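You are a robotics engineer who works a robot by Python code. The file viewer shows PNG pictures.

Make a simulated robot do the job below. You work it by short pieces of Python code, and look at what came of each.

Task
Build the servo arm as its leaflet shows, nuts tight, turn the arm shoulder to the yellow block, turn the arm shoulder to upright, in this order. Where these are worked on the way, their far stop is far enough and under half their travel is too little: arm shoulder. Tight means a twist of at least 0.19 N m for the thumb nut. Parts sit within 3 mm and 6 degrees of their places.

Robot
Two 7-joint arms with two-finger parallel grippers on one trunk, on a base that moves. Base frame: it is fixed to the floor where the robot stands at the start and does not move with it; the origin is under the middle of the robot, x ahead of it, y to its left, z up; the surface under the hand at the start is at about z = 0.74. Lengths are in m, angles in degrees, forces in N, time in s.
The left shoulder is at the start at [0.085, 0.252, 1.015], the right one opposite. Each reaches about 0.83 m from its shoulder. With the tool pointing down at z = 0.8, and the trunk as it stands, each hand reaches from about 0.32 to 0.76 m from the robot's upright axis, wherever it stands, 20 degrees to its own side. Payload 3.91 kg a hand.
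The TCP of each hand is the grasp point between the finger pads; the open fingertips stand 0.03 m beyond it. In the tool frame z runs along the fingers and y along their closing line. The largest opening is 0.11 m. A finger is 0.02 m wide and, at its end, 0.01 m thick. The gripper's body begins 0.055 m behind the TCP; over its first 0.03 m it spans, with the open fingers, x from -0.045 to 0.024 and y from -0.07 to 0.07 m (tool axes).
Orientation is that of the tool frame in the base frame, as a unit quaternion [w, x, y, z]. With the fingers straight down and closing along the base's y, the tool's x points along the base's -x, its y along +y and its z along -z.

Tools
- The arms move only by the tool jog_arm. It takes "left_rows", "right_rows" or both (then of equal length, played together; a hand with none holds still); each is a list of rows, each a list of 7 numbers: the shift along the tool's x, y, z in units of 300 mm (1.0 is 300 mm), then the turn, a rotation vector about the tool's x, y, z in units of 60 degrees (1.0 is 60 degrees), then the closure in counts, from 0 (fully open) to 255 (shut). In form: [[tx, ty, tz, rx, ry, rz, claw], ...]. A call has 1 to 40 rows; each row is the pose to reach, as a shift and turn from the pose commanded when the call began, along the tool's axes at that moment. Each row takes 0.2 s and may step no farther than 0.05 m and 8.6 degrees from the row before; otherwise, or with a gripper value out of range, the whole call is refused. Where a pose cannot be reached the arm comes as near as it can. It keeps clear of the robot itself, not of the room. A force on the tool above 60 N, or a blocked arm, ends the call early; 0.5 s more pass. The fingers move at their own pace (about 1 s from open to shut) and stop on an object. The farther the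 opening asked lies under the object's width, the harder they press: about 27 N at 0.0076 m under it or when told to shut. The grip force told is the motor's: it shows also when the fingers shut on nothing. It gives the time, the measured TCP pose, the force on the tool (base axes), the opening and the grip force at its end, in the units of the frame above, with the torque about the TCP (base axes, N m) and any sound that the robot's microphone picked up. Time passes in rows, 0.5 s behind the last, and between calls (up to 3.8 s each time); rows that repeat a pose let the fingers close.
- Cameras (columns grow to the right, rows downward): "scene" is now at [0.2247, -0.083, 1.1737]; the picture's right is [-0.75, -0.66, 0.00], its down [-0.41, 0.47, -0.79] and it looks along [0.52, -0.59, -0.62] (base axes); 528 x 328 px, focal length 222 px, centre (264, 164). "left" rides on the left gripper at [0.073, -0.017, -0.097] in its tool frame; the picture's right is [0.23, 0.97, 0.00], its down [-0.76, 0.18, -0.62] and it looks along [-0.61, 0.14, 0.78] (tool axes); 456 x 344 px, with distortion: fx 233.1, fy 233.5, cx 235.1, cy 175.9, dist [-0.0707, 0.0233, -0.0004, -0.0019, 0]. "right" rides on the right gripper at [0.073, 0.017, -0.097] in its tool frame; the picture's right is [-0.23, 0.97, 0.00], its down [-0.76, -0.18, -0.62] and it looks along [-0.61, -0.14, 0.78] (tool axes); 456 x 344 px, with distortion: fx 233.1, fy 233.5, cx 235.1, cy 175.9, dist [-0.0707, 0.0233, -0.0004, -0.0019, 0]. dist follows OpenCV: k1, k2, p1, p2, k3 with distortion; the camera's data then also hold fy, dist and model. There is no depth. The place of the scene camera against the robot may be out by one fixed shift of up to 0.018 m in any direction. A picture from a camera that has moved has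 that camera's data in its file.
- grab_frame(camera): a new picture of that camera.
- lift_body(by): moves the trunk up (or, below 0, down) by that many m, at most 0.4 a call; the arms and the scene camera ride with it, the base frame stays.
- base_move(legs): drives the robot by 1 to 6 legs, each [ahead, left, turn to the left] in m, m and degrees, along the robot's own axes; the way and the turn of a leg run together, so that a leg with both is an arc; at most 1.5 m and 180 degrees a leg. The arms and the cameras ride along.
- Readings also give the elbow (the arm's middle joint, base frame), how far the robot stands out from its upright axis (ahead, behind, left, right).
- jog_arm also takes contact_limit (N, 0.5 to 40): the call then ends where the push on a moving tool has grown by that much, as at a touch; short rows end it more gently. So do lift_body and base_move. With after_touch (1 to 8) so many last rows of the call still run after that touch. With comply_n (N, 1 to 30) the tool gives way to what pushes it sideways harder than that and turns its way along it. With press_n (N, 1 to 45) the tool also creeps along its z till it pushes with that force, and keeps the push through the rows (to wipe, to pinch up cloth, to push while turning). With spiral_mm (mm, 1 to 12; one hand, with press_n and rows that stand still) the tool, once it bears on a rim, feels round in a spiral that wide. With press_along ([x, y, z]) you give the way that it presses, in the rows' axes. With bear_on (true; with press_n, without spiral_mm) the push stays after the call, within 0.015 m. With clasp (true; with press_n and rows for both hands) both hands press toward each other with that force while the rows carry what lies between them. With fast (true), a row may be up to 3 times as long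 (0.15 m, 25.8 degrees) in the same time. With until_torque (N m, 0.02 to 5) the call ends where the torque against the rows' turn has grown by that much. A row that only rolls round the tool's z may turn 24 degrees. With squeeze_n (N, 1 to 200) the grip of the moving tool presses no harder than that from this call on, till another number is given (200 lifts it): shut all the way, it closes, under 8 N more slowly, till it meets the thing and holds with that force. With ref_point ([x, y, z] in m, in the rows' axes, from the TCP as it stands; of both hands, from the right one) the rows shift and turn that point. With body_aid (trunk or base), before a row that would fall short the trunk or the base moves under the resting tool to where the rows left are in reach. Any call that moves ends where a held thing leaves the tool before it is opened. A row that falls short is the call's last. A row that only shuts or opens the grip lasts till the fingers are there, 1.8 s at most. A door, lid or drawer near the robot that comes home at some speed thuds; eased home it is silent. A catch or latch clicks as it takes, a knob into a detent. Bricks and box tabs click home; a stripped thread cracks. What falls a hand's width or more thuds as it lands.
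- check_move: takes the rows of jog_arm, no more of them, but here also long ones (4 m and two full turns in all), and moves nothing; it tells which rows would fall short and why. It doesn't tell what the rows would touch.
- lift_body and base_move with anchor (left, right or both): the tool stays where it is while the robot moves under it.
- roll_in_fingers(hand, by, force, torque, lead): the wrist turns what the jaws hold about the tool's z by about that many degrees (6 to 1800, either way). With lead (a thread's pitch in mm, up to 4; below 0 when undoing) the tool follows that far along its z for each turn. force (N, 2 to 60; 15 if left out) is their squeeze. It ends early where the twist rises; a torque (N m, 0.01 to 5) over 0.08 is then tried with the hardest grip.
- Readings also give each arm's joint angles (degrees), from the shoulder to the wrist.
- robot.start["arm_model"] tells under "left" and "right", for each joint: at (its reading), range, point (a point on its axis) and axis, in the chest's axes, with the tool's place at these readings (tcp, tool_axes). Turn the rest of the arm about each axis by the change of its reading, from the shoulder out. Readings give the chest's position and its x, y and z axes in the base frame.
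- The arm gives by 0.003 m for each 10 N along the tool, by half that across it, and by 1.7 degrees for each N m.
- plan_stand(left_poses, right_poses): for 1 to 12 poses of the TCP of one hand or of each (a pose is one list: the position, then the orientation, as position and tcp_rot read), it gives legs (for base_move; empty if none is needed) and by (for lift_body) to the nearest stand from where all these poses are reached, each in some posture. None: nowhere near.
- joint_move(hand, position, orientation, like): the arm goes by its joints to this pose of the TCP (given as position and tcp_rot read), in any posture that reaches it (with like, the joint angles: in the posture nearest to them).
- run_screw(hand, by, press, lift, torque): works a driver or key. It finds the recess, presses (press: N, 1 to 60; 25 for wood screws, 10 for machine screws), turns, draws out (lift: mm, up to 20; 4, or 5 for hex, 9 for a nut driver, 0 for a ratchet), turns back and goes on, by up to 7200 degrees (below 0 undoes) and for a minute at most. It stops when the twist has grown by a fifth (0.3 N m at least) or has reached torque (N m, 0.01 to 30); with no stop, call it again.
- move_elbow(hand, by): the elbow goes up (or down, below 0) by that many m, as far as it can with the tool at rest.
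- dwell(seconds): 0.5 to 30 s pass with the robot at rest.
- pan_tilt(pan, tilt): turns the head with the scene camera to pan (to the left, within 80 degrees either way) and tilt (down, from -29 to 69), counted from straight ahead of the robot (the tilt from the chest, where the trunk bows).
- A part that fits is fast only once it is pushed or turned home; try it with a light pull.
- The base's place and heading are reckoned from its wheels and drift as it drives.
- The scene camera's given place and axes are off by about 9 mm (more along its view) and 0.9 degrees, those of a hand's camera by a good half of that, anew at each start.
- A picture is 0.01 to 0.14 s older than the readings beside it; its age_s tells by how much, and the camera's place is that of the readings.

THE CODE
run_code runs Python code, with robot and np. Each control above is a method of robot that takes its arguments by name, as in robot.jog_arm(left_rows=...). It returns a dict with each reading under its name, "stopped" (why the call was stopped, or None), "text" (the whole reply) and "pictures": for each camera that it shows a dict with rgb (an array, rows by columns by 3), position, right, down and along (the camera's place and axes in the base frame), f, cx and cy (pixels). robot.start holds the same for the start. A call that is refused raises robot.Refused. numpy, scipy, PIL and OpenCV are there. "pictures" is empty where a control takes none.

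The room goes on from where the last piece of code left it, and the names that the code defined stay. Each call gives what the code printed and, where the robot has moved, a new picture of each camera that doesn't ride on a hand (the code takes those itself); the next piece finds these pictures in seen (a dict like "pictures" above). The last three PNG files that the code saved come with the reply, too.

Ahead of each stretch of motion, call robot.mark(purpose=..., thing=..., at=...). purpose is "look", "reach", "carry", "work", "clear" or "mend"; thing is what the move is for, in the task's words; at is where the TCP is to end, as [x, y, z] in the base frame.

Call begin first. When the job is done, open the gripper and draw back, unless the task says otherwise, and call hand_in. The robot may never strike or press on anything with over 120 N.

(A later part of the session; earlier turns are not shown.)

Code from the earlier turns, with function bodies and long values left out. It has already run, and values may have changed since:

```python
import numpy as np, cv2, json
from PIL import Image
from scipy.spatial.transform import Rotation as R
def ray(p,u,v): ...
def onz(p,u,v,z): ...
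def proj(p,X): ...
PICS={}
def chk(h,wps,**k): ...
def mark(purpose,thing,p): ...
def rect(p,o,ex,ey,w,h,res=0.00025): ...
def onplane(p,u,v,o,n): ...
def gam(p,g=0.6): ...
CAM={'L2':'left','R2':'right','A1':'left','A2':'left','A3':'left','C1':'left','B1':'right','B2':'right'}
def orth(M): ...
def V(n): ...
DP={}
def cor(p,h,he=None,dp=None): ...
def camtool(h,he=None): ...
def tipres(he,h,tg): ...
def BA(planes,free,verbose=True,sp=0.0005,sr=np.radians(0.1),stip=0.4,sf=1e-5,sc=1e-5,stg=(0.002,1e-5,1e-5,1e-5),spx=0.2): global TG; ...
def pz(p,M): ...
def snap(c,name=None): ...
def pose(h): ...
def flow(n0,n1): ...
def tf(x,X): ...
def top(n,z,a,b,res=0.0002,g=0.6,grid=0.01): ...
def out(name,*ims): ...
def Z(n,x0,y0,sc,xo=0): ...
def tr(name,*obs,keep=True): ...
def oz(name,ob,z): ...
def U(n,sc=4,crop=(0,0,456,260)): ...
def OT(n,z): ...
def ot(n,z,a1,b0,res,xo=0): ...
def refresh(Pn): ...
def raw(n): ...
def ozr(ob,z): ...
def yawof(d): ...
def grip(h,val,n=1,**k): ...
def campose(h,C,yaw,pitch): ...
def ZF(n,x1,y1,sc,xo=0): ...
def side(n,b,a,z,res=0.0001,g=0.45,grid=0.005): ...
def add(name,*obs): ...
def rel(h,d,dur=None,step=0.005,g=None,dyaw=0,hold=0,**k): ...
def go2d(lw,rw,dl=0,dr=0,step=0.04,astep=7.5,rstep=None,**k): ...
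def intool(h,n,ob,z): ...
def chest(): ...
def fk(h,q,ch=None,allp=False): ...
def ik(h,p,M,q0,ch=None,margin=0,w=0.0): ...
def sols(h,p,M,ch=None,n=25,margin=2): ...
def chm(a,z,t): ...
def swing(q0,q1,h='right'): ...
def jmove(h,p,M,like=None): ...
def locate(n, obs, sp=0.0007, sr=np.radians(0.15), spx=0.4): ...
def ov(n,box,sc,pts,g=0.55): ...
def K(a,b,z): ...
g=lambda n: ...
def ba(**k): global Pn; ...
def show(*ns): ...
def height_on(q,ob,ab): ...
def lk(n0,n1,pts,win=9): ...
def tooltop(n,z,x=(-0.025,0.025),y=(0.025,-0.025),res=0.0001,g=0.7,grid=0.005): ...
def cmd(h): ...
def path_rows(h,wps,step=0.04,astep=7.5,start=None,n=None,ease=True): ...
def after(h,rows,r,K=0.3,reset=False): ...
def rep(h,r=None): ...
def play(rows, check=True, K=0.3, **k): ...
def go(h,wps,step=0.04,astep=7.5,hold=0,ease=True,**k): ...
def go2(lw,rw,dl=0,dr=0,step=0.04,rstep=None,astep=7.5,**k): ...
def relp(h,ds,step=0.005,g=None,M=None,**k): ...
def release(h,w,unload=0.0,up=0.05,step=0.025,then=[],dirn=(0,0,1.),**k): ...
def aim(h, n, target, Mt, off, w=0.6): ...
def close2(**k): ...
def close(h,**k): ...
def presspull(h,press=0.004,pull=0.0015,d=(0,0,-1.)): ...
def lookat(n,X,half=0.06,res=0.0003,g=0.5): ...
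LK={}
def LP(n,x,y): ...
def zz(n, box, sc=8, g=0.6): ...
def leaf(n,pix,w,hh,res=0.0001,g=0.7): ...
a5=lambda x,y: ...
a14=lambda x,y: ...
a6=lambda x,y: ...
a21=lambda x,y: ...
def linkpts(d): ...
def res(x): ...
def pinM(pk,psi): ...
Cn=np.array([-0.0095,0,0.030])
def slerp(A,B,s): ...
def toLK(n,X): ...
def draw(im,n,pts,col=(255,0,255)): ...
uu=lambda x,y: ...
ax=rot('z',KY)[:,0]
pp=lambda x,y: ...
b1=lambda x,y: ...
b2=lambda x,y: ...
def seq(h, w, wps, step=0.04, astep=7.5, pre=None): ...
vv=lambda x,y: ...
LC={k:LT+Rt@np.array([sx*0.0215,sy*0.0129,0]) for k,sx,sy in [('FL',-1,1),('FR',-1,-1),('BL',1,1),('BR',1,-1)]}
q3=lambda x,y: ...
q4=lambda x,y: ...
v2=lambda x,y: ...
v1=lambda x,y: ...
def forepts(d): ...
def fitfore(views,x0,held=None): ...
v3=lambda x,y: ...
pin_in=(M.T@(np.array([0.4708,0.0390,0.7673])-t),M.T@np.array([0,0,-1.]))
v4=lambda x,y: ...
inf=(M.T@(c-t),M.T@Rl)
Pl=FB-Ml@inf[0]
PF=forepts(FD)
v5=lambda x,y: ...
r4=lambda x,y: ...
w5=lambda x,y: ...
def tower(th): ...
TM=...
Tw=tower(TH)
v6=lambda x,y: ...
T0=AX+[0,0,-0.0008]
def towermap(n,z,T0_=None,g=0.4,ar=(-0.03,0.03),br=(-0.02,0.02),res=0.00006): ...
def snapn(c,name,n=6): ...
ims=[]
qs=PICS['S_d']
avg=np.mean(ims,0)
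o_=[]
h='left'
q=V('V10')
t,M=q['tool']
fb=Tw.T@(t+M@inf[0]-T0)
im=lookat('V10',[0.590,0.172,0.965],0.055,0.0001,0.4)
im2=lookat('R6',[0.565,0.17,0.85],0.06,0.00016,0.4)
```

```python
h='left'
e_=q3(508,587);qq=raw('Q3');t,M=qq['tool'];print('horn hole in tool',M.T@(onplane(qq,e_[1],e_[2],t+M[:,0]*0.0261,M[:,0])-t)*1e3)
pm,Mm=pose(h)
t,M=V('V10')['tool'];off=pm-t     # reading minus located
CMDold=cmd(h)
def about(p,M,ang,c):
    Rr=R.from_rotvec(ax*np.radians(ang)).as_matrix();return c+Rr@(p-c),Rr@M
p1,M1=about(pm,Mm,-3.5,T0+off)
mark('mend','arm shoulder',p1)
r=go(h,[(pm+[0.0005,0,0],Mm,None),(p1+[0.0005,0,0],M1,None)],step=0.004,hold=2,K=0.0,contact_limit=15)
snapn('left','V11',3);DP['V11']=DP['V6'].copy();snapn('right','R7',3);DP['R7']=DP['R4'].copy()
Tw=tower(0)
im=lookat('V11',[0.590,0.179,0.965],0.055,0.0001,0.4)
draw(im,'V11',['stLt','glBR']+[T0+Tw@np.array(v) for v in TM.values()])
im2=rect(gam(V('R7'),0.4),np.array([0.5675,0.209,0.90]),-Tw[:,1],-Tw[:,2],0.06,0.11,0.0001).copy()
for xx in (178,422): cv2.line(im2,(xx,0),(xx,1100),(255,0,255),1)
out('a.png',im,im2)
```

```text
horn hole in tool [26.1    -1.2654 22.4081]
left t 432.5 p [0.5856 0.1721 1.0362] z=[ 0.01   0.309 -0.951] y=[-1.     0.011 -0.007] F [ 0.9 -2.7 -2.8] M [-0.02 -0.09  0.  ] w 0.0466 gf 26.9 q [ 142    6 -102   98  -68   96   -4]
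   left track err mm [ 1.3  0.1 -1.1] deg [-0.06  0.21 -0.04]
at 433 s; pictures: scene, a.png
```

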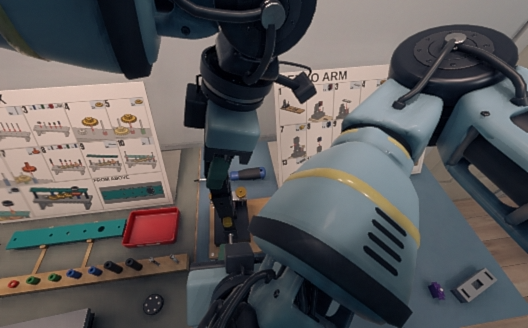

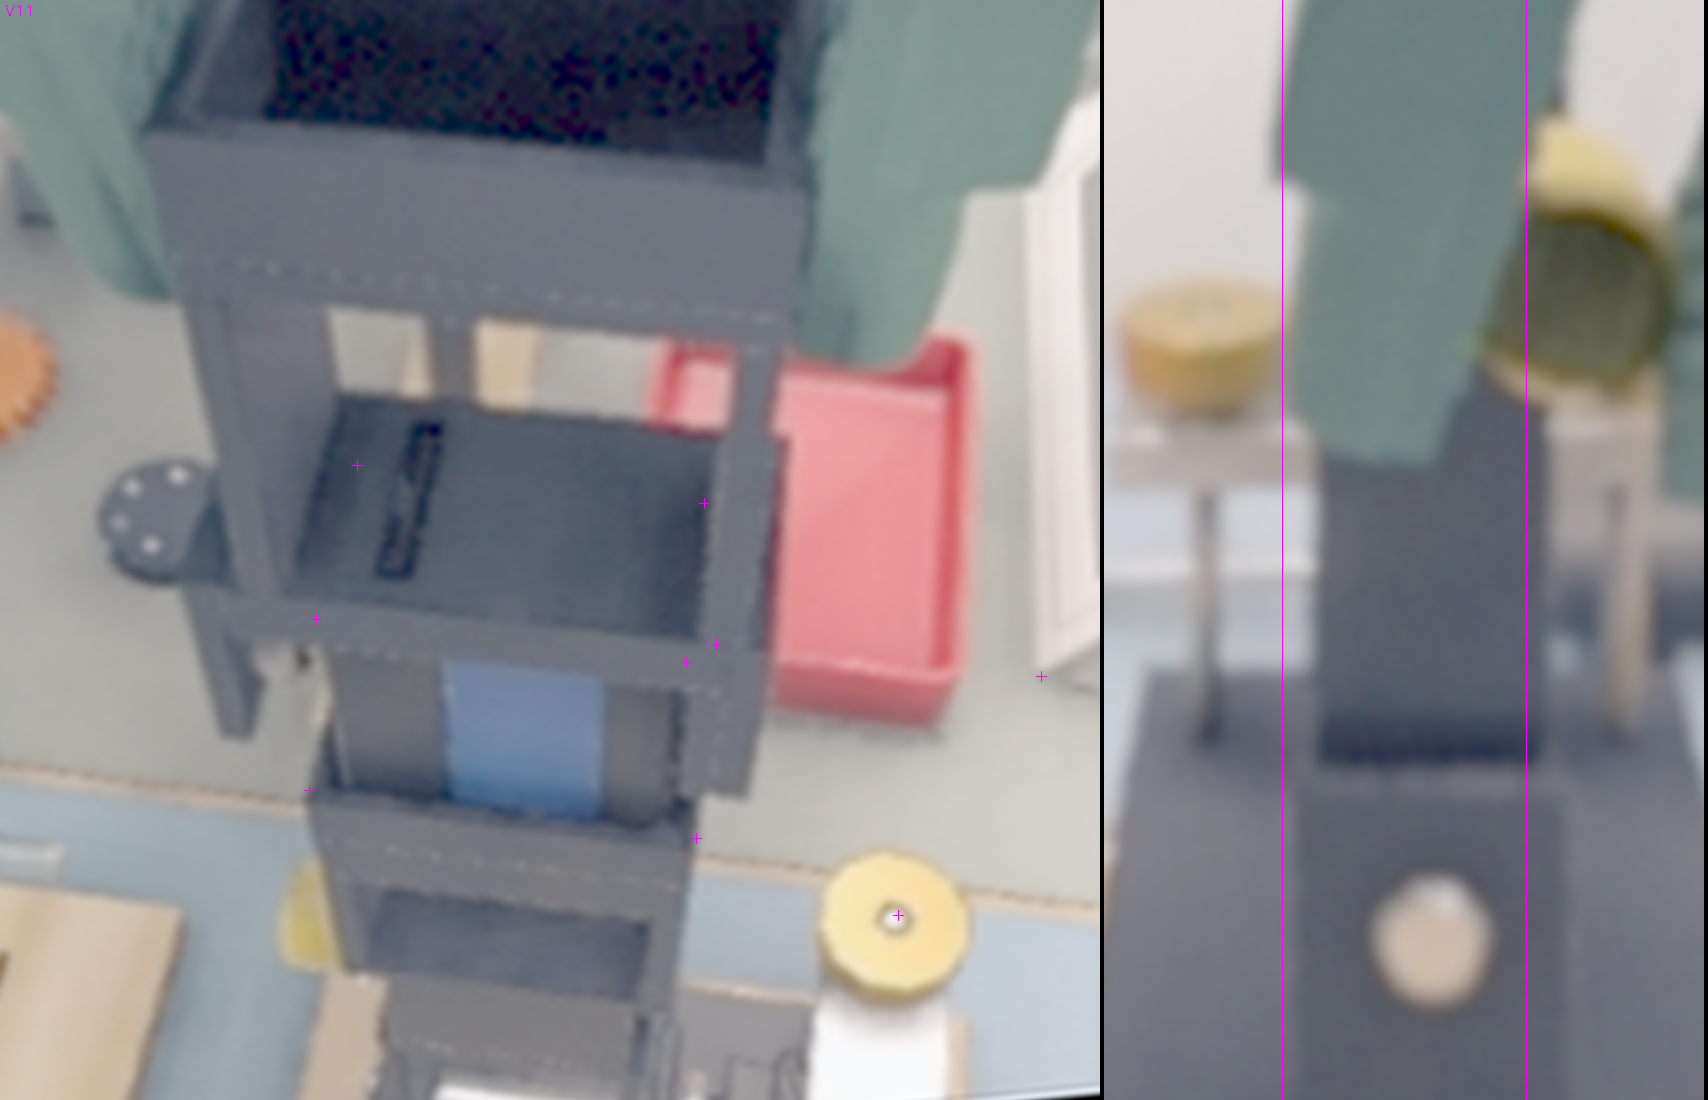

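```python
im=lookat('R7',[0.565,0.17,0.83],0.08,0.00016,0.4)
draw(im,'R7',['axle','bbFL','bbFR','btFL','stLf','stRf','btBR'])
rep('right');print(raw('R7')['tool'][0],raw('R4')['tool'][0])
t,M=V('R7')['tool'];hd=t+M@pin_in[0];dr=M@pin_in[1]
draw(im,'R7',[hd],(0,255,0))
im2=lookat('V11',[0.517,0.172,0.90],0.024,0.00006,0.7)
draw(im2,'V11',[hd,hd+dr*0.0123,hd+dr*0.0263])
out('a.png',im,im2)
H2=np.array([0.5571,0.1790,0.9533]);M2=pinM(-50,10);p2=H2-0.003*ax-M2@Cn
chk('right',[(p2-0.03*ax+[0,0,-0.01],M2,None),(p2-0.02*ax,M2,None),(p2+0.005*ax,M2,None)],step=0.02)
```

```text
right t 432.5 p [0.4853 0.1684 0.915 ] z=[ 0.647  0.121 -0.753] y=[0.014 0.985 0.171] F [-0.7 -0.2 -0.2] M [-0.01 -0.    0.01] w 0.0136 gf 27.0 q [ 118    2 -107  138   45 -103  142]
[0.4853 0.1684 0.915 ] [0.4853 0.1709 0.9161]
7 rows: every row is in reach
at 433 s; pictures: scene, a.png
```

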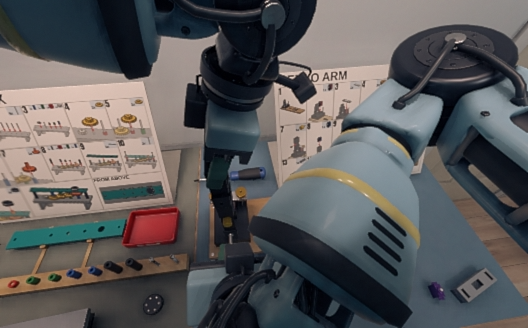

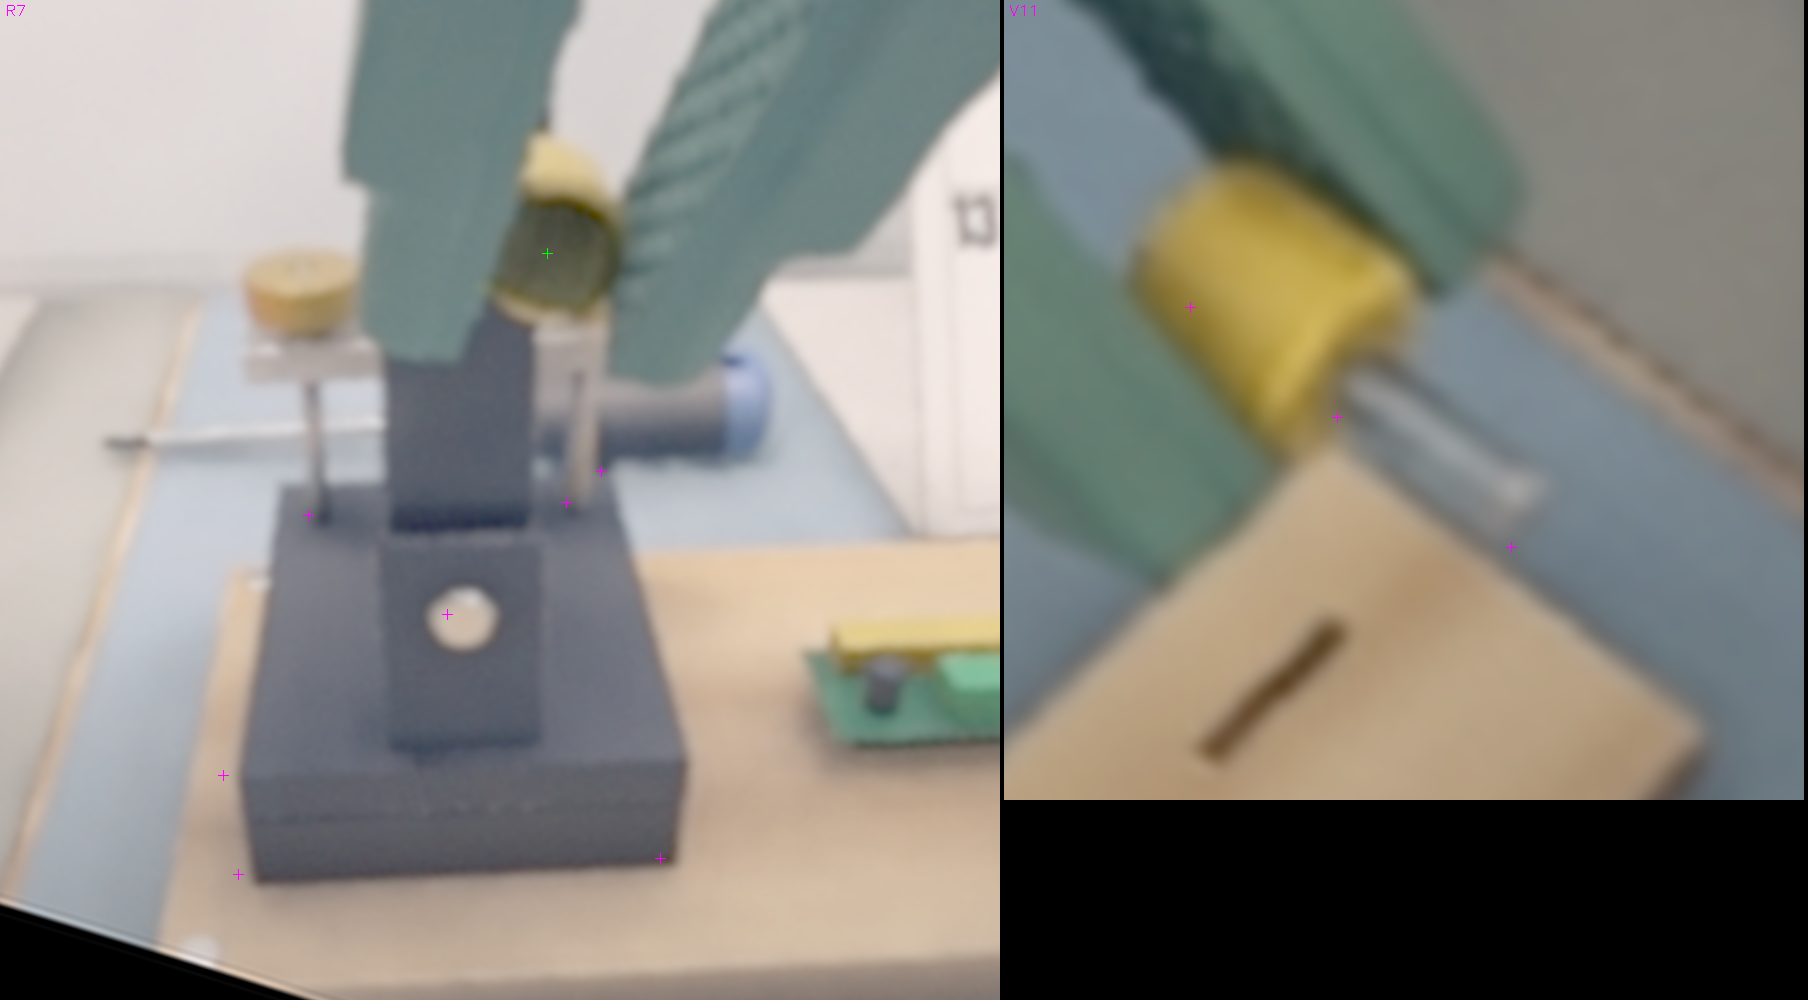

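```python
r7=lambda x,y:LP('R7',x,y);w11=lambda x,y:LP('V11',x-1004,y)
ptip=w11(1516,506);phead_in=w11(1343,377);phd=r7(553,258)
DP.pop('R7');q=locate('R7',[('axle',r7(463,618)),('bbFL',r7(255,884)),('bbFR',r7(677,862)),('btFL',r7(241,782)),('stLf',r7(320,520)),('btBR',r7(615,478))],sp=0.002,sr=np.radians(0.2),spx=0.5)
for xy in [(388,370),(389,500),(535,345),(531,500)]:
    e_=r7(*xy);print((onplane(q,e_[1],e_[2],np.array([0.5675,0.179,0]),ax)*1e3).round(1))
t,M=q['tool'];hd=t+M@pin_in[0];dr=M@pin_in[1];print('head',hd*1e3,dr,'seen',onplane(q,phd[1],phd[2],hd,dr)*1e3)
lookat('V11',[0.590,0.179,0.965],0.055,0.0001,0.4);v11=lambda x,y:LP('V11',x,y)
O11=[('stLt',v11(895,918)),('glBR',v11(1041,670)),('rackBL',w11(1703,728) if False else v11(183,910))]
DP.pop('V11');q=locate('V11',O11+[(T0+Tw@np.array(TM['lFR']),v11(305,798)),(T0+Tw@np.array(TM['lBR']),v11(695,846))],sp=0.002,sr=np.radians(0.2),spx=0.5)
for ob,L_ in [(ptip,0.0263),(phead_in,0.0123)]:
    o,d=ray(q,ob[1],ob[2]);X=hd+dr*L_;Y=o+d*((X-o)@d)/(d@d);print('left cam nearest point minus predicted',(Y-X)*1e3)
t,M=q['tool'];print('hole by in-hand model',(t+M@(inf[0]+inf[1]@np.array(PF['hole'])))*1e3,q['position'])
```

```text
R7 dp mm [0.41 2.59 0.83] [ 0.13 -0.23 -0.02] res [-0.5 -0.5  0.3  0.6  0.  -0.4  0.2 -0.3 -0.2  0.2  0.5  0.6]
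[567.6 187.1 852.4]
[567.7 187.7 829.3]
[567.2 164.6 855.9]
[567.3 164.7 828.4]
head [501.4749 173.753  897.7103] [ 0.9999 -0.0149  0.0059] seen [501.469  173.1367 897.1649]
V11 dp mm [ 0.27  1.85 -0.08] [-0.64  0.   -0.34] res [-0.3 -1.   0.4 -1.  -0.3  0.  -0.1  0.5  0.2  0.7]
left cam nearest point minus predicted [-2.2762  0.4585  1.0431]
left cam nearest point minus predicted [-2.1342  0.5404  1.1714]
hole by in-hand model [556.8502 180.1027 955.6169] [0.6021 0.0737 1.1101]
at 433 s; pictures: none, as the robot has not moved
```

```python
LQ={}
_lookat=lookat
def lookat(n,X,half=0.06,res=0.0003,g=0.5):
    LQ[n]=V(n) if CAM.get(n) in('left','right') else PICS[n]
    return _lookat(n,X,half,res,g)
def LP(n,x,y):
    o,r,dn,res=LK[n];u,v=proj(LQ[n],(o+r*x*res+dn*y*res)[None])[0];return (n,u,v)
DP['R7']=DP['R4'].copy();lookat('R7',[0.565,0.17,0.83],0.08,0.00016,0.4)
q=locate('R7',[('axle',r7(463,618)),('bbFL',r7(255,884)),('bbFR',r7(677,862)),('btFL',r7(241,782)),('stLf',r7(320,520)),('btBR',r7(615,478))],sp=0.002,sr=np.radians(0.2),spx=0.5)
for xy in [(388,370),(389,500),(535,345),(531,500)]:
    e_=r7(*xy);print((onplane(q,e_[1],e_[2],np.array([0.5675,0.179,0]),ax)*1e3).round(1))
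t,M=q['tool'];hd=t+M@pin_in[0];dr=M@pin_in[1];print('head',hd*1e3,dr,'seen',onplane(q,phd[1],phd[2],hd,dr)*1e3)
DP['V11']=DP['V6'].copy();lookat('V11',[0.590,0.179,0.965],0.055,0.0001,0.4)
lk_=[v11(305,798),v11(695,846)]
q=locate('V11',[('stLt',v11(895,918)),('glBR',v11(1041,670)),('rackBL',v11(183,910))],sp=0.002,sr=np.radians(0.2),spx=0.5)
for e_ in lk_: print('link top corner',(onz(q,e_[1],e_[2],0.9335)*1e3).round(1))
for ob,L_ in [(ptip,0.0263),(phead_in,0.0123)]:
    o,d=ray(q,ob[1],ob[2]);X=hd+dr*L_;Y=o+d*((X-o)@d)/(d@d);print('left cam nearest point minus predicted',(Y-X)*1e3)
t,M=q['tool'];print('hole by in-hand model',(t+M@(inf[0]+inf[1]@np.array(PF['hole'])))*1e3,q['position'])
```

```text
R7 dp mm [ 0.04  2.5  -1.06] [ 0.17 -0.08 -0.07] res [-0.4 -0.3  0.4  0.7 -0.  -0.5  0.2 -0.1 -0.3 -0.   0.3  0.3]
[567.7 189.7 853.5]
[567.7 190.5 830.7]
[567.3 167.3 856.9]
[567.3 167.6 829.8]
head [501.0648 173.6641 895.7805] [ 0.9999 -0.0158  0.0033] seen [501.0569 173.0482 895.2347]
V11 dp mm [ 1.11 -0.31 -1.84] [-0.18  0.1  -0.2 ] res [-0.1  0.2  0.3 -1.  -0.1  0.5]
link top corner [564.6 166.  933.5]
link top corner [607.8 165.3 933.5]
left cam nearest point minus predicted [-1.5857 -0.1973  0.4869]
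left cam nearest point minus predicted [-1.5134 -0.1496  0.5831]
hole by in-hand model [557.5442 178.5224 953.9633] [0.6033 0.071  1.1075]
at 433 s; pictures: none, as the robot has not moved
```

```python
h='right'
t,M=V('R7')['tool'];pin_in=(M.T@(np.array([0.4998,0.1734,0.8957])-t),pin_in[1]);tip_in=pin_in[0]+0.0263*pin_in[1];print(pin_in,tip_in)
H2=np.array([0.5575,0.1786,0.9538])
cur=M@pin_in[1];Mt=R.align_vectors([ax],[cur])[0].as_matrix()@M
tg=aim(h,'R7',H2-0.007*ax,Mt,tip_in,w=1.0)
mark('carry','yellow pin',tg+0.02*ax)
r=go(h,[(tg-0.010*ax+[0,0,-0.004],Mt,None),(tg,Mt,None)],step=0.018)
snapn('right','R8',3);DP['R8']=DP['R7'].copy();snapn('left','V12',3);DP['V12']=DP['V11'].copy()
im=lookat('R8',[0.565,0.17,0.89],0.1,0.0002,0.4)
draw(im,'R8',['axle','bbFL','bbFR','btFL','stLt','stRt','stLf',H2,'btBR',LC['FL'],LC['FR']])
t,M=V('R8')['tool'];draw(im,'R8',[t+M@pin_in[0]],(0,255,0));print((t+M@tip_in)*1e3,M@pin_in[1])
im2=lookat('V12',[0.55,0.179,0.953],0.03,0.000075,0.5)
draw(im2,'V12',[H2,H2-0.007*ax,H2-0.021*ax])
out('a.png',im,im2)
```

```text
(array([ 0.0009, -0.0005,  0.0234]), array([-0.7656,  0.0004,  0.6433])) [-0.0192 -0.0004  0.0403]
right t 434.3 p [0.5112 0.176  0.9738] z=[ 0.646  0.124 -0.754] y=[0.013 0.985 0.173] F [-0.3 -0.7 -0.5] M [ 0.01 -0.02  0.  ] w 0.0136 gf 26.8 q [127   5 -99 136  56 -99 136]
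   right track err mm [ 1.4 -0.7  1.8] deg [-0.09 -0.05  0.26]
[551.9272 180.713  954.5883] [ 0.9999 -0.0141  0.0022]
at 434 s; pictures: scene, a.png
```

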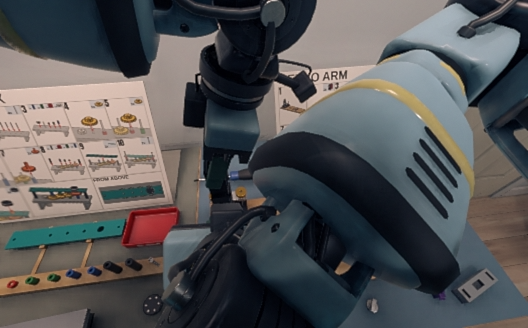

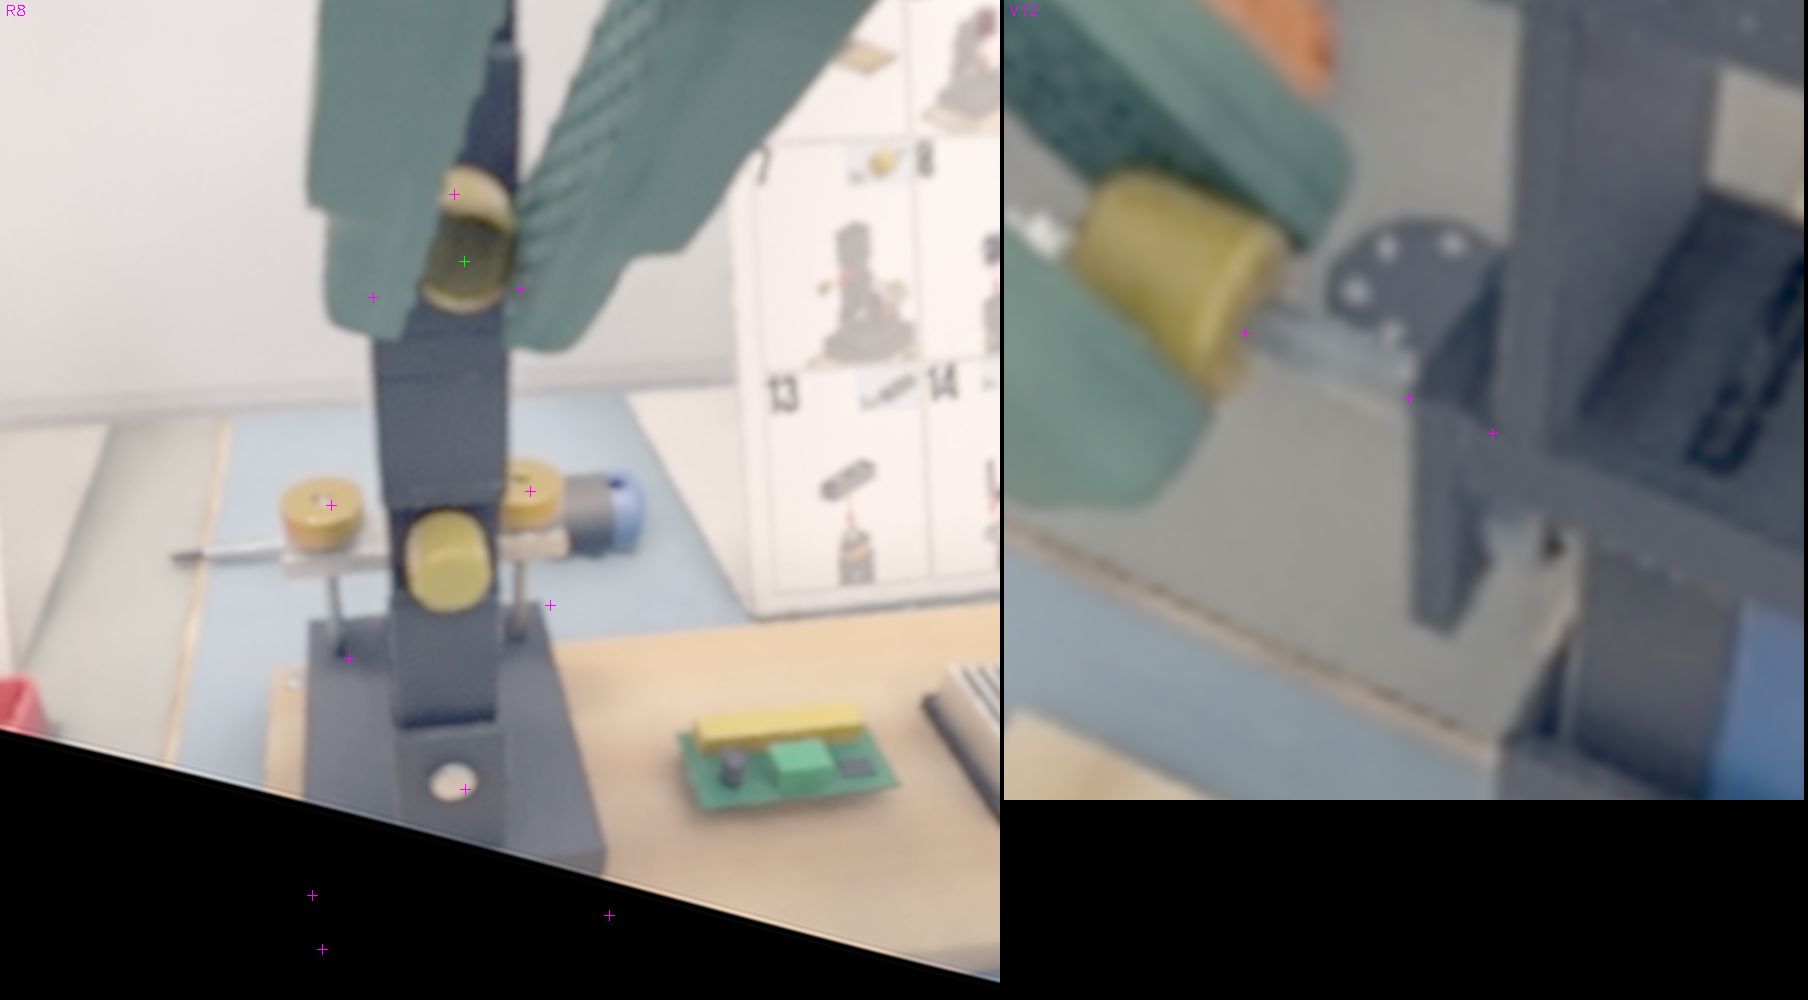

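```python
r8=lambda x,y:LP('R8',x,y)
q=locate('R8',[('axle',r8(453,782)),('stLt',r8(321,501)),('stRt',r8(521,483)),('stLf',r8(341,652)),('btBR',r8(540,602)),('leafBL',r8(752,614))],sp=0.002,sr=np.radians(0.2),spx=0.5)
t,M=q['tool'];print('tip',(t+M@tip_in)*1e3,q['position'])
im=rect(gam(q,0.35),np.array([0.5575,0.1986,0.985]),-Tw[:,1],-Tw[:,2],0.04,0.07,0.0000625).copy()
for xx in (320-206,320,320+206): cv2.line(im,(xx,0),(xx,1120),(255,0,255),1)
for zz_ in (0.9538,0.9538+0.0184): y=int((0.985-zz_)/0.0000625);cv2.line(im,(0,y),(640,y),(255,0,255),1)
im2=rect(gam(q,0.35),np.array([0.565,0.1986,0.95]),-Tw[:,1],-Tw[:,2],0.04,0.07,0.0000625).copy()
for xx in (320-206,320,320+206): cv2.line(im2,(xx,0),(xx,1120),(255,0,255),1)
out('a.png',im,im2)
q2=V('V12');t2,M2_=q2['tool'];hl=t2+M2_@(inf[0]+inf[1]@np.array(PF['hole']));print('hole in left view',hl*1e3)
for xy in [(1290,337),(1390,378)]:
    ob=LP('V12',xy[0]-1004,xy[1]);o,d=ray(q2,ob[1],ob[2]);print((o+d*(hl[1]-o[1])/d[1])*1e3,d)
```

```text
R8 dp mm [-2.    0.28 -0.94] [ 0.06  0.13 -0.14] res [-0.   0.1  0.1  0.4  0.  -0.8  0.3 -0.1  0.   0.6 -0.5 -0.3]
tip [549.8164 178.4109 954.5518] [0.3953 0.1947 1.0027]
hole in left view [557.5494 178.9062 954.0355]
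[540.4648 178.9062 955.3732] [-0.3206  0.5468 -0.7734]
[548.8826 178.9062 955.1357] [-0.2812  0.5534 -0.784 ]
at 434 s; pictures: a.png
```

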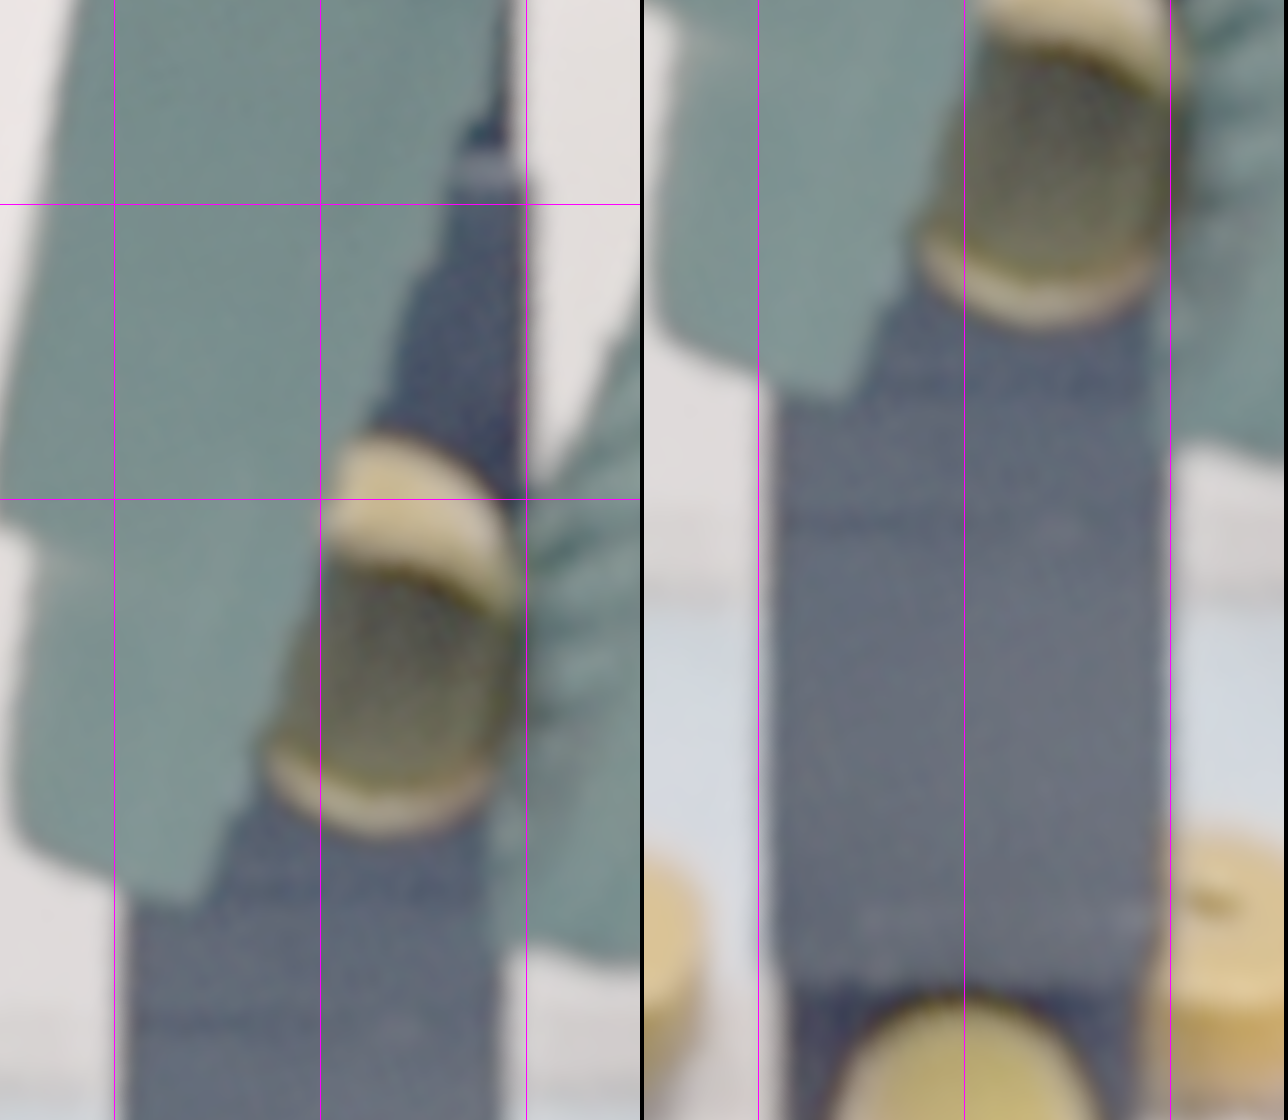

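```python
h='right'
mark('work','yellow pin',pose(h)[0]+0.02*ax)
dd_=np.array([0,-0.0001,-0.0002])
r=relp(h,[0.003*ax+dd_,0.025*ax+dd_],step=0.003,contact_limit=9)
snap('right','R9');DP['R9']=DP['R8'].copy();snap('left','V13');DP['V13']=DP['V11'].copy()
t,M=V('R9')['tool'];print('tip',(t+M@tip_in)*1e3)
out('a.png',lookat('R9',[0.56,0.175,0.945],0.045,0.000125,0.4),lookat('V13',[0.55,0.179,0.953],0.03,0.000075,0.5))
```

```text
right t 435.8 p [0.5154 0.1752 0.9741] z=[ 0.638  0.128 -0.759] y=[0.007 0.985 0.173] F [-1.   0.   0.4] M [ 0.01 -0.02  0.01] w 0.0136 gf 26.9 q [128   6 -99 136  56 -97 135]
    ["stopped in row 5 (right hand): the force on the tool changed by as much as was asked; the commanded pose now lies on the row's line, as far along as the tool got"]
tip [553.8543 177.9228 954.4248]
at 436 s; pictures: scene, a.png
```

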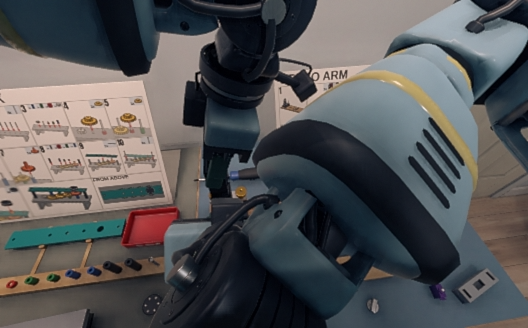

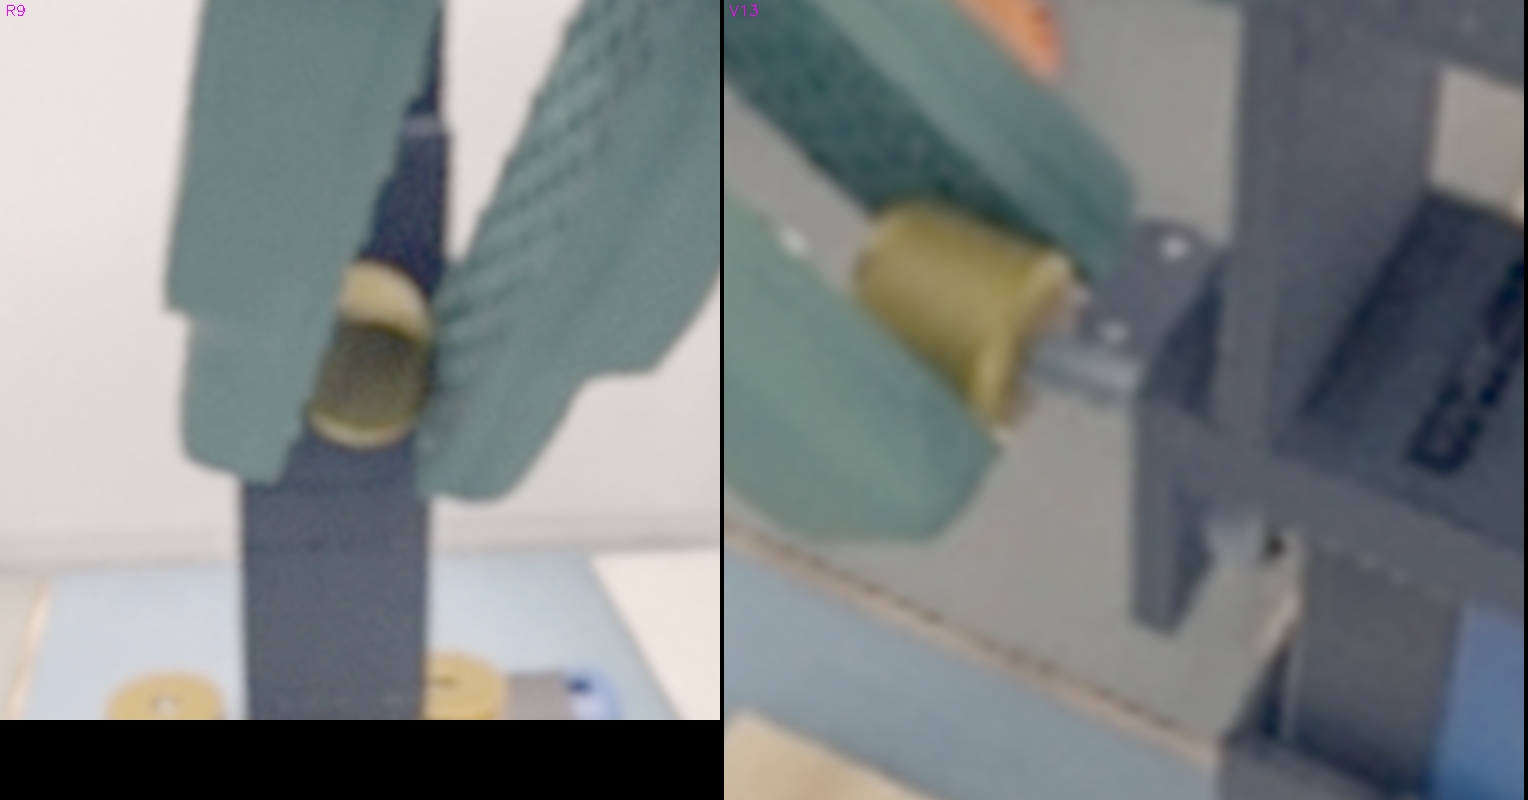

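```python
snapn('left','V13',6);snapn('right','R9',6)
q2=V('V13');t2,M2_=q2['tool'];hl=t2+M2_@(inf[0]+inf[1]@np.array(PF['hole']))
im=rect(gam(q2,0.5),np.array([0.52,hl[1],0.975]),np.array([1.,0,0]),np.array([0,0,-1.]),0.05,0.045,0.00005).copy()
y=int((0.975-hl[2])/0.00005);cv2.line(im,(0,y),(1000,y),(255,0,255),1);x=int((hl[0]-0.52)/0.00005);cv2.line(im,(x,0),(x,900),(255,0,255),1)
q=V('R9');t,M=q['tool'];tp_=t+M@tip_in
im2=rect(gam(q,0.35),np.array([0.5575,tp_[1]+0.02,tp_[2]+0.03]),-Tw[:,1],-Tw[:,2],0.04,0.055,0.0000625).copy()
for xx in (320-206,320,320+206): cv2.line(im2,(xx,0),(xx,1120),(255,0,255),1)
for zz_ in (0,0.0184): y=int((0.03-zz_)/0.0000625);cv2.line(im2,(0,y),(640,y),(255,0,255),1)
out('a.png',im,im2);print(hl*1e3,tp_*1e3);rep('left')
```

```text
[557.6028 178.9777 953.9802] [553.8543 177.9228 954.4248]
left t 435.8 p [0.5857 0.1725 1.0362] z=[ 0.009  0.309 -0.951] y=[-1.     0.011 -0.006] F [ 0.3 -0.8 -0.9] M [-0.01  0.03 -0.02] w 0.0466 gf 27.0 q [ 142    6 -102   97  -68   96   -5]
    ["stopped in row 5 (right hand): the force on the tool changed by as much as was asked; the commanded pose now lies on the row's line, as far along as the tool got"]
at 436 s; pictures: a.png
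```

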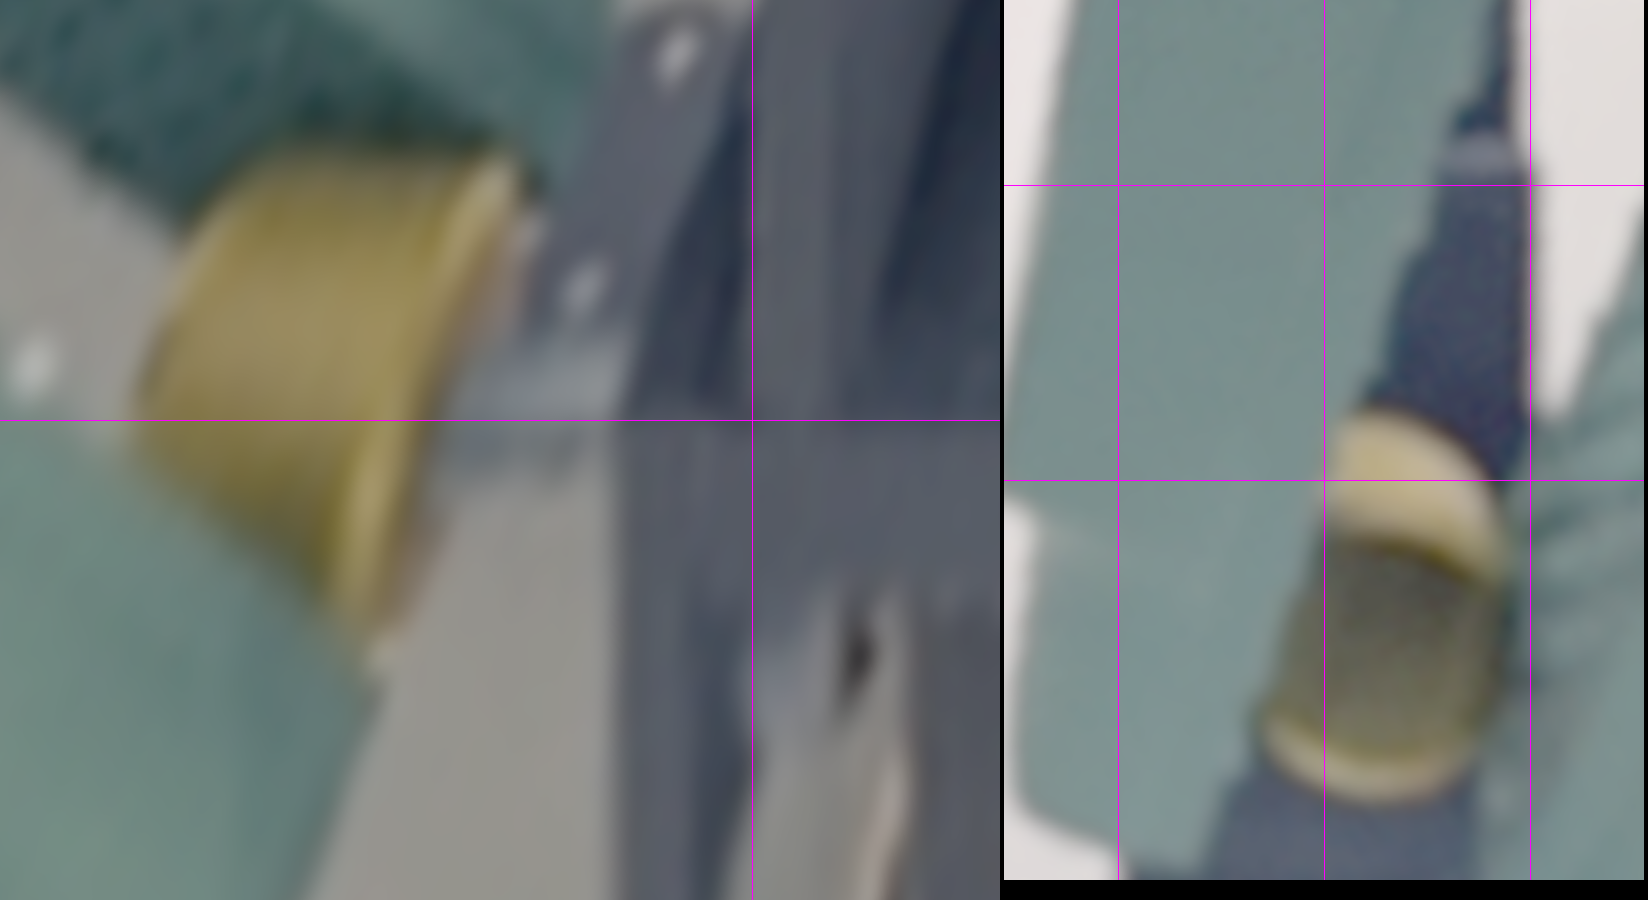

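```python
h='right'
mark('mend','yellow pin',pose(h)[0]+0.014*ax)
p0,M0=cmd(h);tipc=p0+M0@tip_in
M1=R.from_rotvec(Tw[:,1]*np.radians(2.5)).as_matrix()@M0;print(M1@pin_in[1])
d_=np.array([0,-0.0003,-0.0013])
r=go(h,[(tipc-0.002*ax+0.3*d_-M0@tip_in,M0,None),(tipc-0.0015*ax+d_-M1@tip_in,M1,None),(tipc+0.016*ax+d_-M1@tip_in,M1,None)],step=0.003,astep=1.5,contact_limit=8)
snapn('right','R10',3);DP['R10']=DP['R8'].copy();snapn('left','V14',3);DP['V14']=DP['V11'].copy()
def pinviews(nl,nr):
    q2=V(nl);t2,M2_=q2['tool'];hl=t2+M2_@(inf[0]+inf[1]@np.array(PF['hole']))
    im=rect(gam(q2,0.5),np.array([0.52,hl[1],0.975]),np.array([1.,0,0]),np.array([0,0,-1.]),0.05,0.045,0.00005).copy()
    y=int((0.975-hl[2])/0.00005);cv2.line(im,(0,y),(1000,y),(255,0,255),1);x=int((hl[0]-0.52)/0.00005);cv2.line(im,(x,0),(x,900),(255,0,255),1)
    q=V(nr);t,M=q['tool'];tp_=t+M@tip_in
    im2=rect(gam(q,0.35),np.array([0.5575,tp_[1]+0.02,tp_[2]+0.03]),-Tw[:,1],-Tw[:,2],0.04,0.055,0.0000625).copy()
    for xx in (320-206,320,320+206): cv2.line(im2,(xx,0),(xx,1120),(255,0,255),1)
    for zz_ in (0,0.0184): y=int((0.03-zz_)/0.0000625);cv2.line(im2,(0,y),(640,y),(255,0,255),1)
    out('a.png',im,im2);print(hl*1e3,tp_*1e3)
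pinviews('V14','R10')
```

```text
[ 0.9987 -0.0058 -0.0512]
right t 437.6 p [0.5169 0.1755 0.975 ] z=[ 0.604  0.128 -0.786] y=[0.021 0.984 0.176] F [-2.9  1.3 -0.1] M [0.03 0.07 0.01] w 0.0136 gf 27.2 q [127   7 -98 135  58 -96 133]
    ["stopped in row 6 (right hand): the force on the tool changed by as much as was asked; the commanded pose now lies on the row's line, as far along as the tool got"]
[557.6081 179.0154 954.0052] [554.4992 178.1056 953.5568]
at 438 s; pictures: scene, a.png
```

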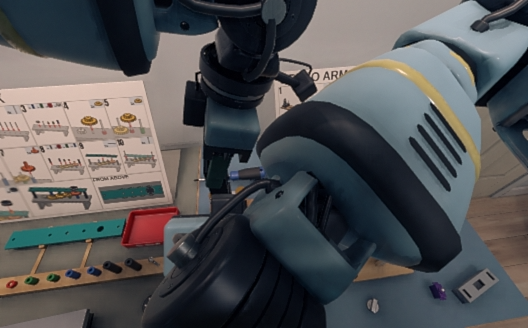

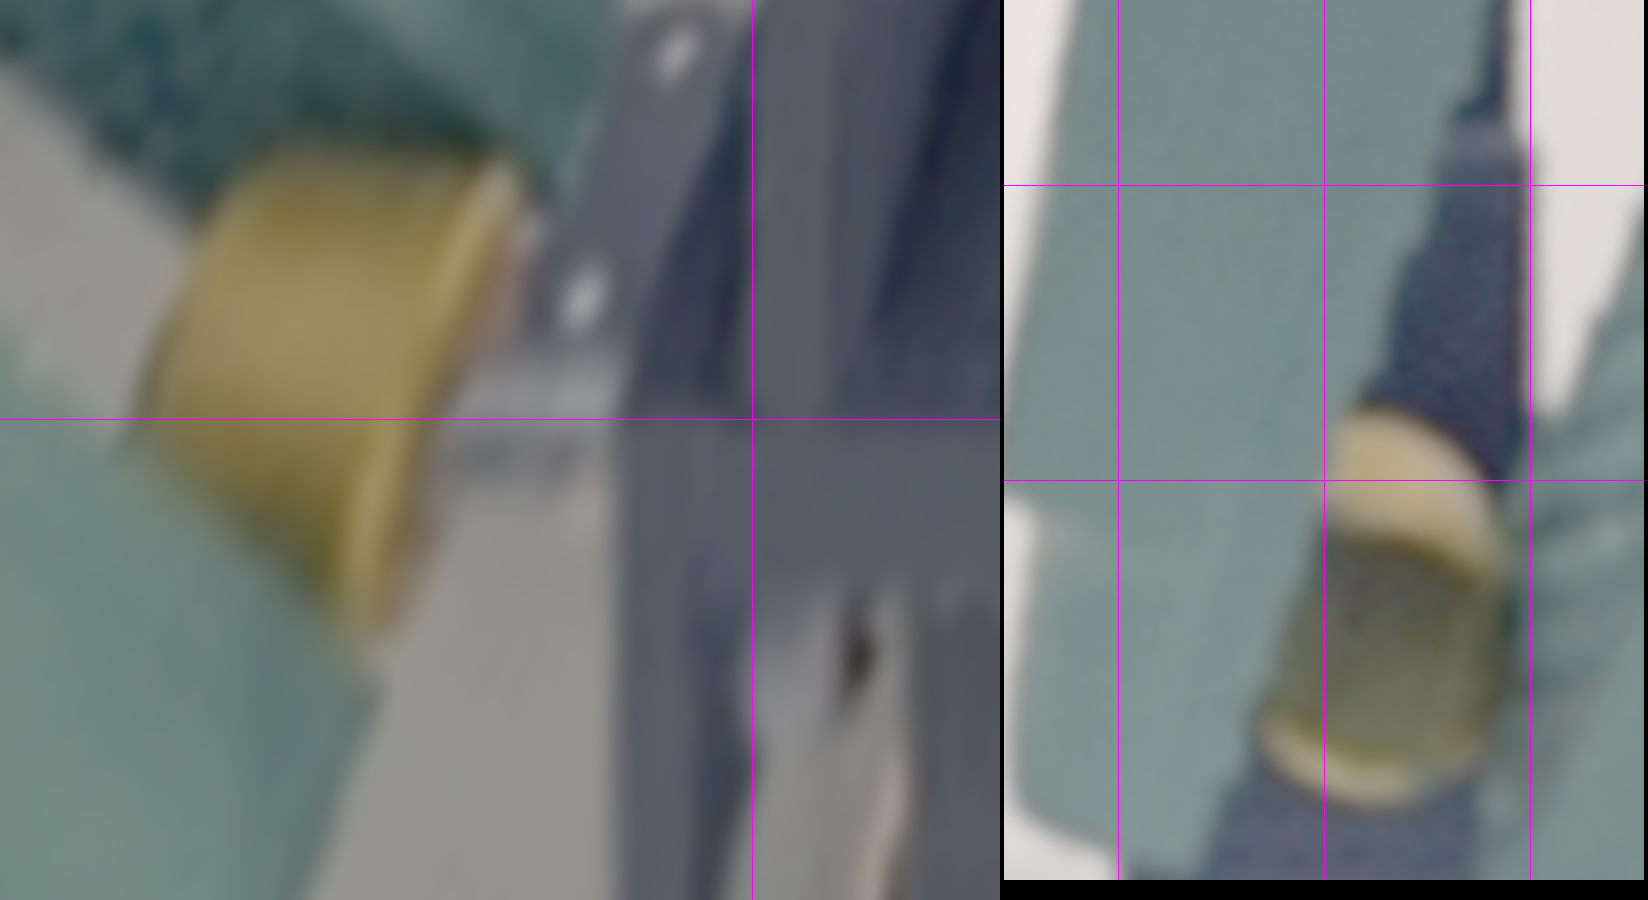

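```python
h='right'
p0,M0=cmd(h);tipc=p0+M0@tip_in
M1=R.align_vectors([ax],[M0@pin_in[1]])[0].as_matrix()@M0
d_=np.array([0,-0.0005,0.0008])
r=go(h,[(tipc-0.002*ax+0.3*d_-M0@tip_in,M0,None),(tipc-0.001*ax+d_-M1@tip_in,M1,None)],step=0.003,astep=1.5)
mark('work','yellow pin',pose(h)[0]+0.012*ax)
pa=[float(x) for x in cmd(h)[1].T@ax]
r=play({h:[[0,0,0,0,0,0,255]]*8},check=False,press_n=12,spiral_mm=2.5,press_along=pa)
snapn('right','R11',3);DP['R11']=DP['R8'].copy();snapn('left','V15',3);DP['V15']=DP['V11'].copy()
pinviews('V15','R11');rep('left')
```

```text
right t 438.4 p [0.5141 0.1753 0.9733] z=[ 0.65   0.117 -0.751] y=[0.018 0.985 0.169] F [-0.2  0.   0.5] M [ 0.01  0.   -0.01] w 0.0136 gf 27.0 q [127   5 -99 136  56 -99 136]
   right track err mm [-0.8  0.  -0.4] deg [-0.42 -0.32 -0.09]
right t 441.5 p [0.529  0.1752 0.975 ] z=[ 0.636  0.123 -0.762] y=[0.014 0.985 0.171] F [-5.2  0.3  1.1] M [0.03 0.04 0.04] w 0.0136 gf 27.0 q [127   7 -99 134  56 -96 132]
    ['the right tool went since the first touch: [0.0118, -0.0033, 0.0011]', 'heard: snap', 'stopped in row 8 (right hand): it sank and bears again, or is held from two sides; the commanded pose is now the measured one']
[556.7465 178.4619 953.4367] [567.4486 177.5936 955.1367]
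left t 441.5 p [0.5851 0.172  1.0356] z=[ 0.007  0.309 -0.951] y=[-1.     0.011 -0.004] F [ 0.6 -0.1 -0.7] M [0.01 0.09 0.01] w 0.0466 gf 27.3 q [ 142    6 -102   97  -68   97   -5]
    ['the right tool went since the first touch: [0.0118, -0.0033, 0.0011]', 'heard: snap', 'stopped in row 8 (right hand): it sank and bears again, or is held from two sides; the commanded pose is now the measured one']
at 442 s; pictures: scene, a.png
```

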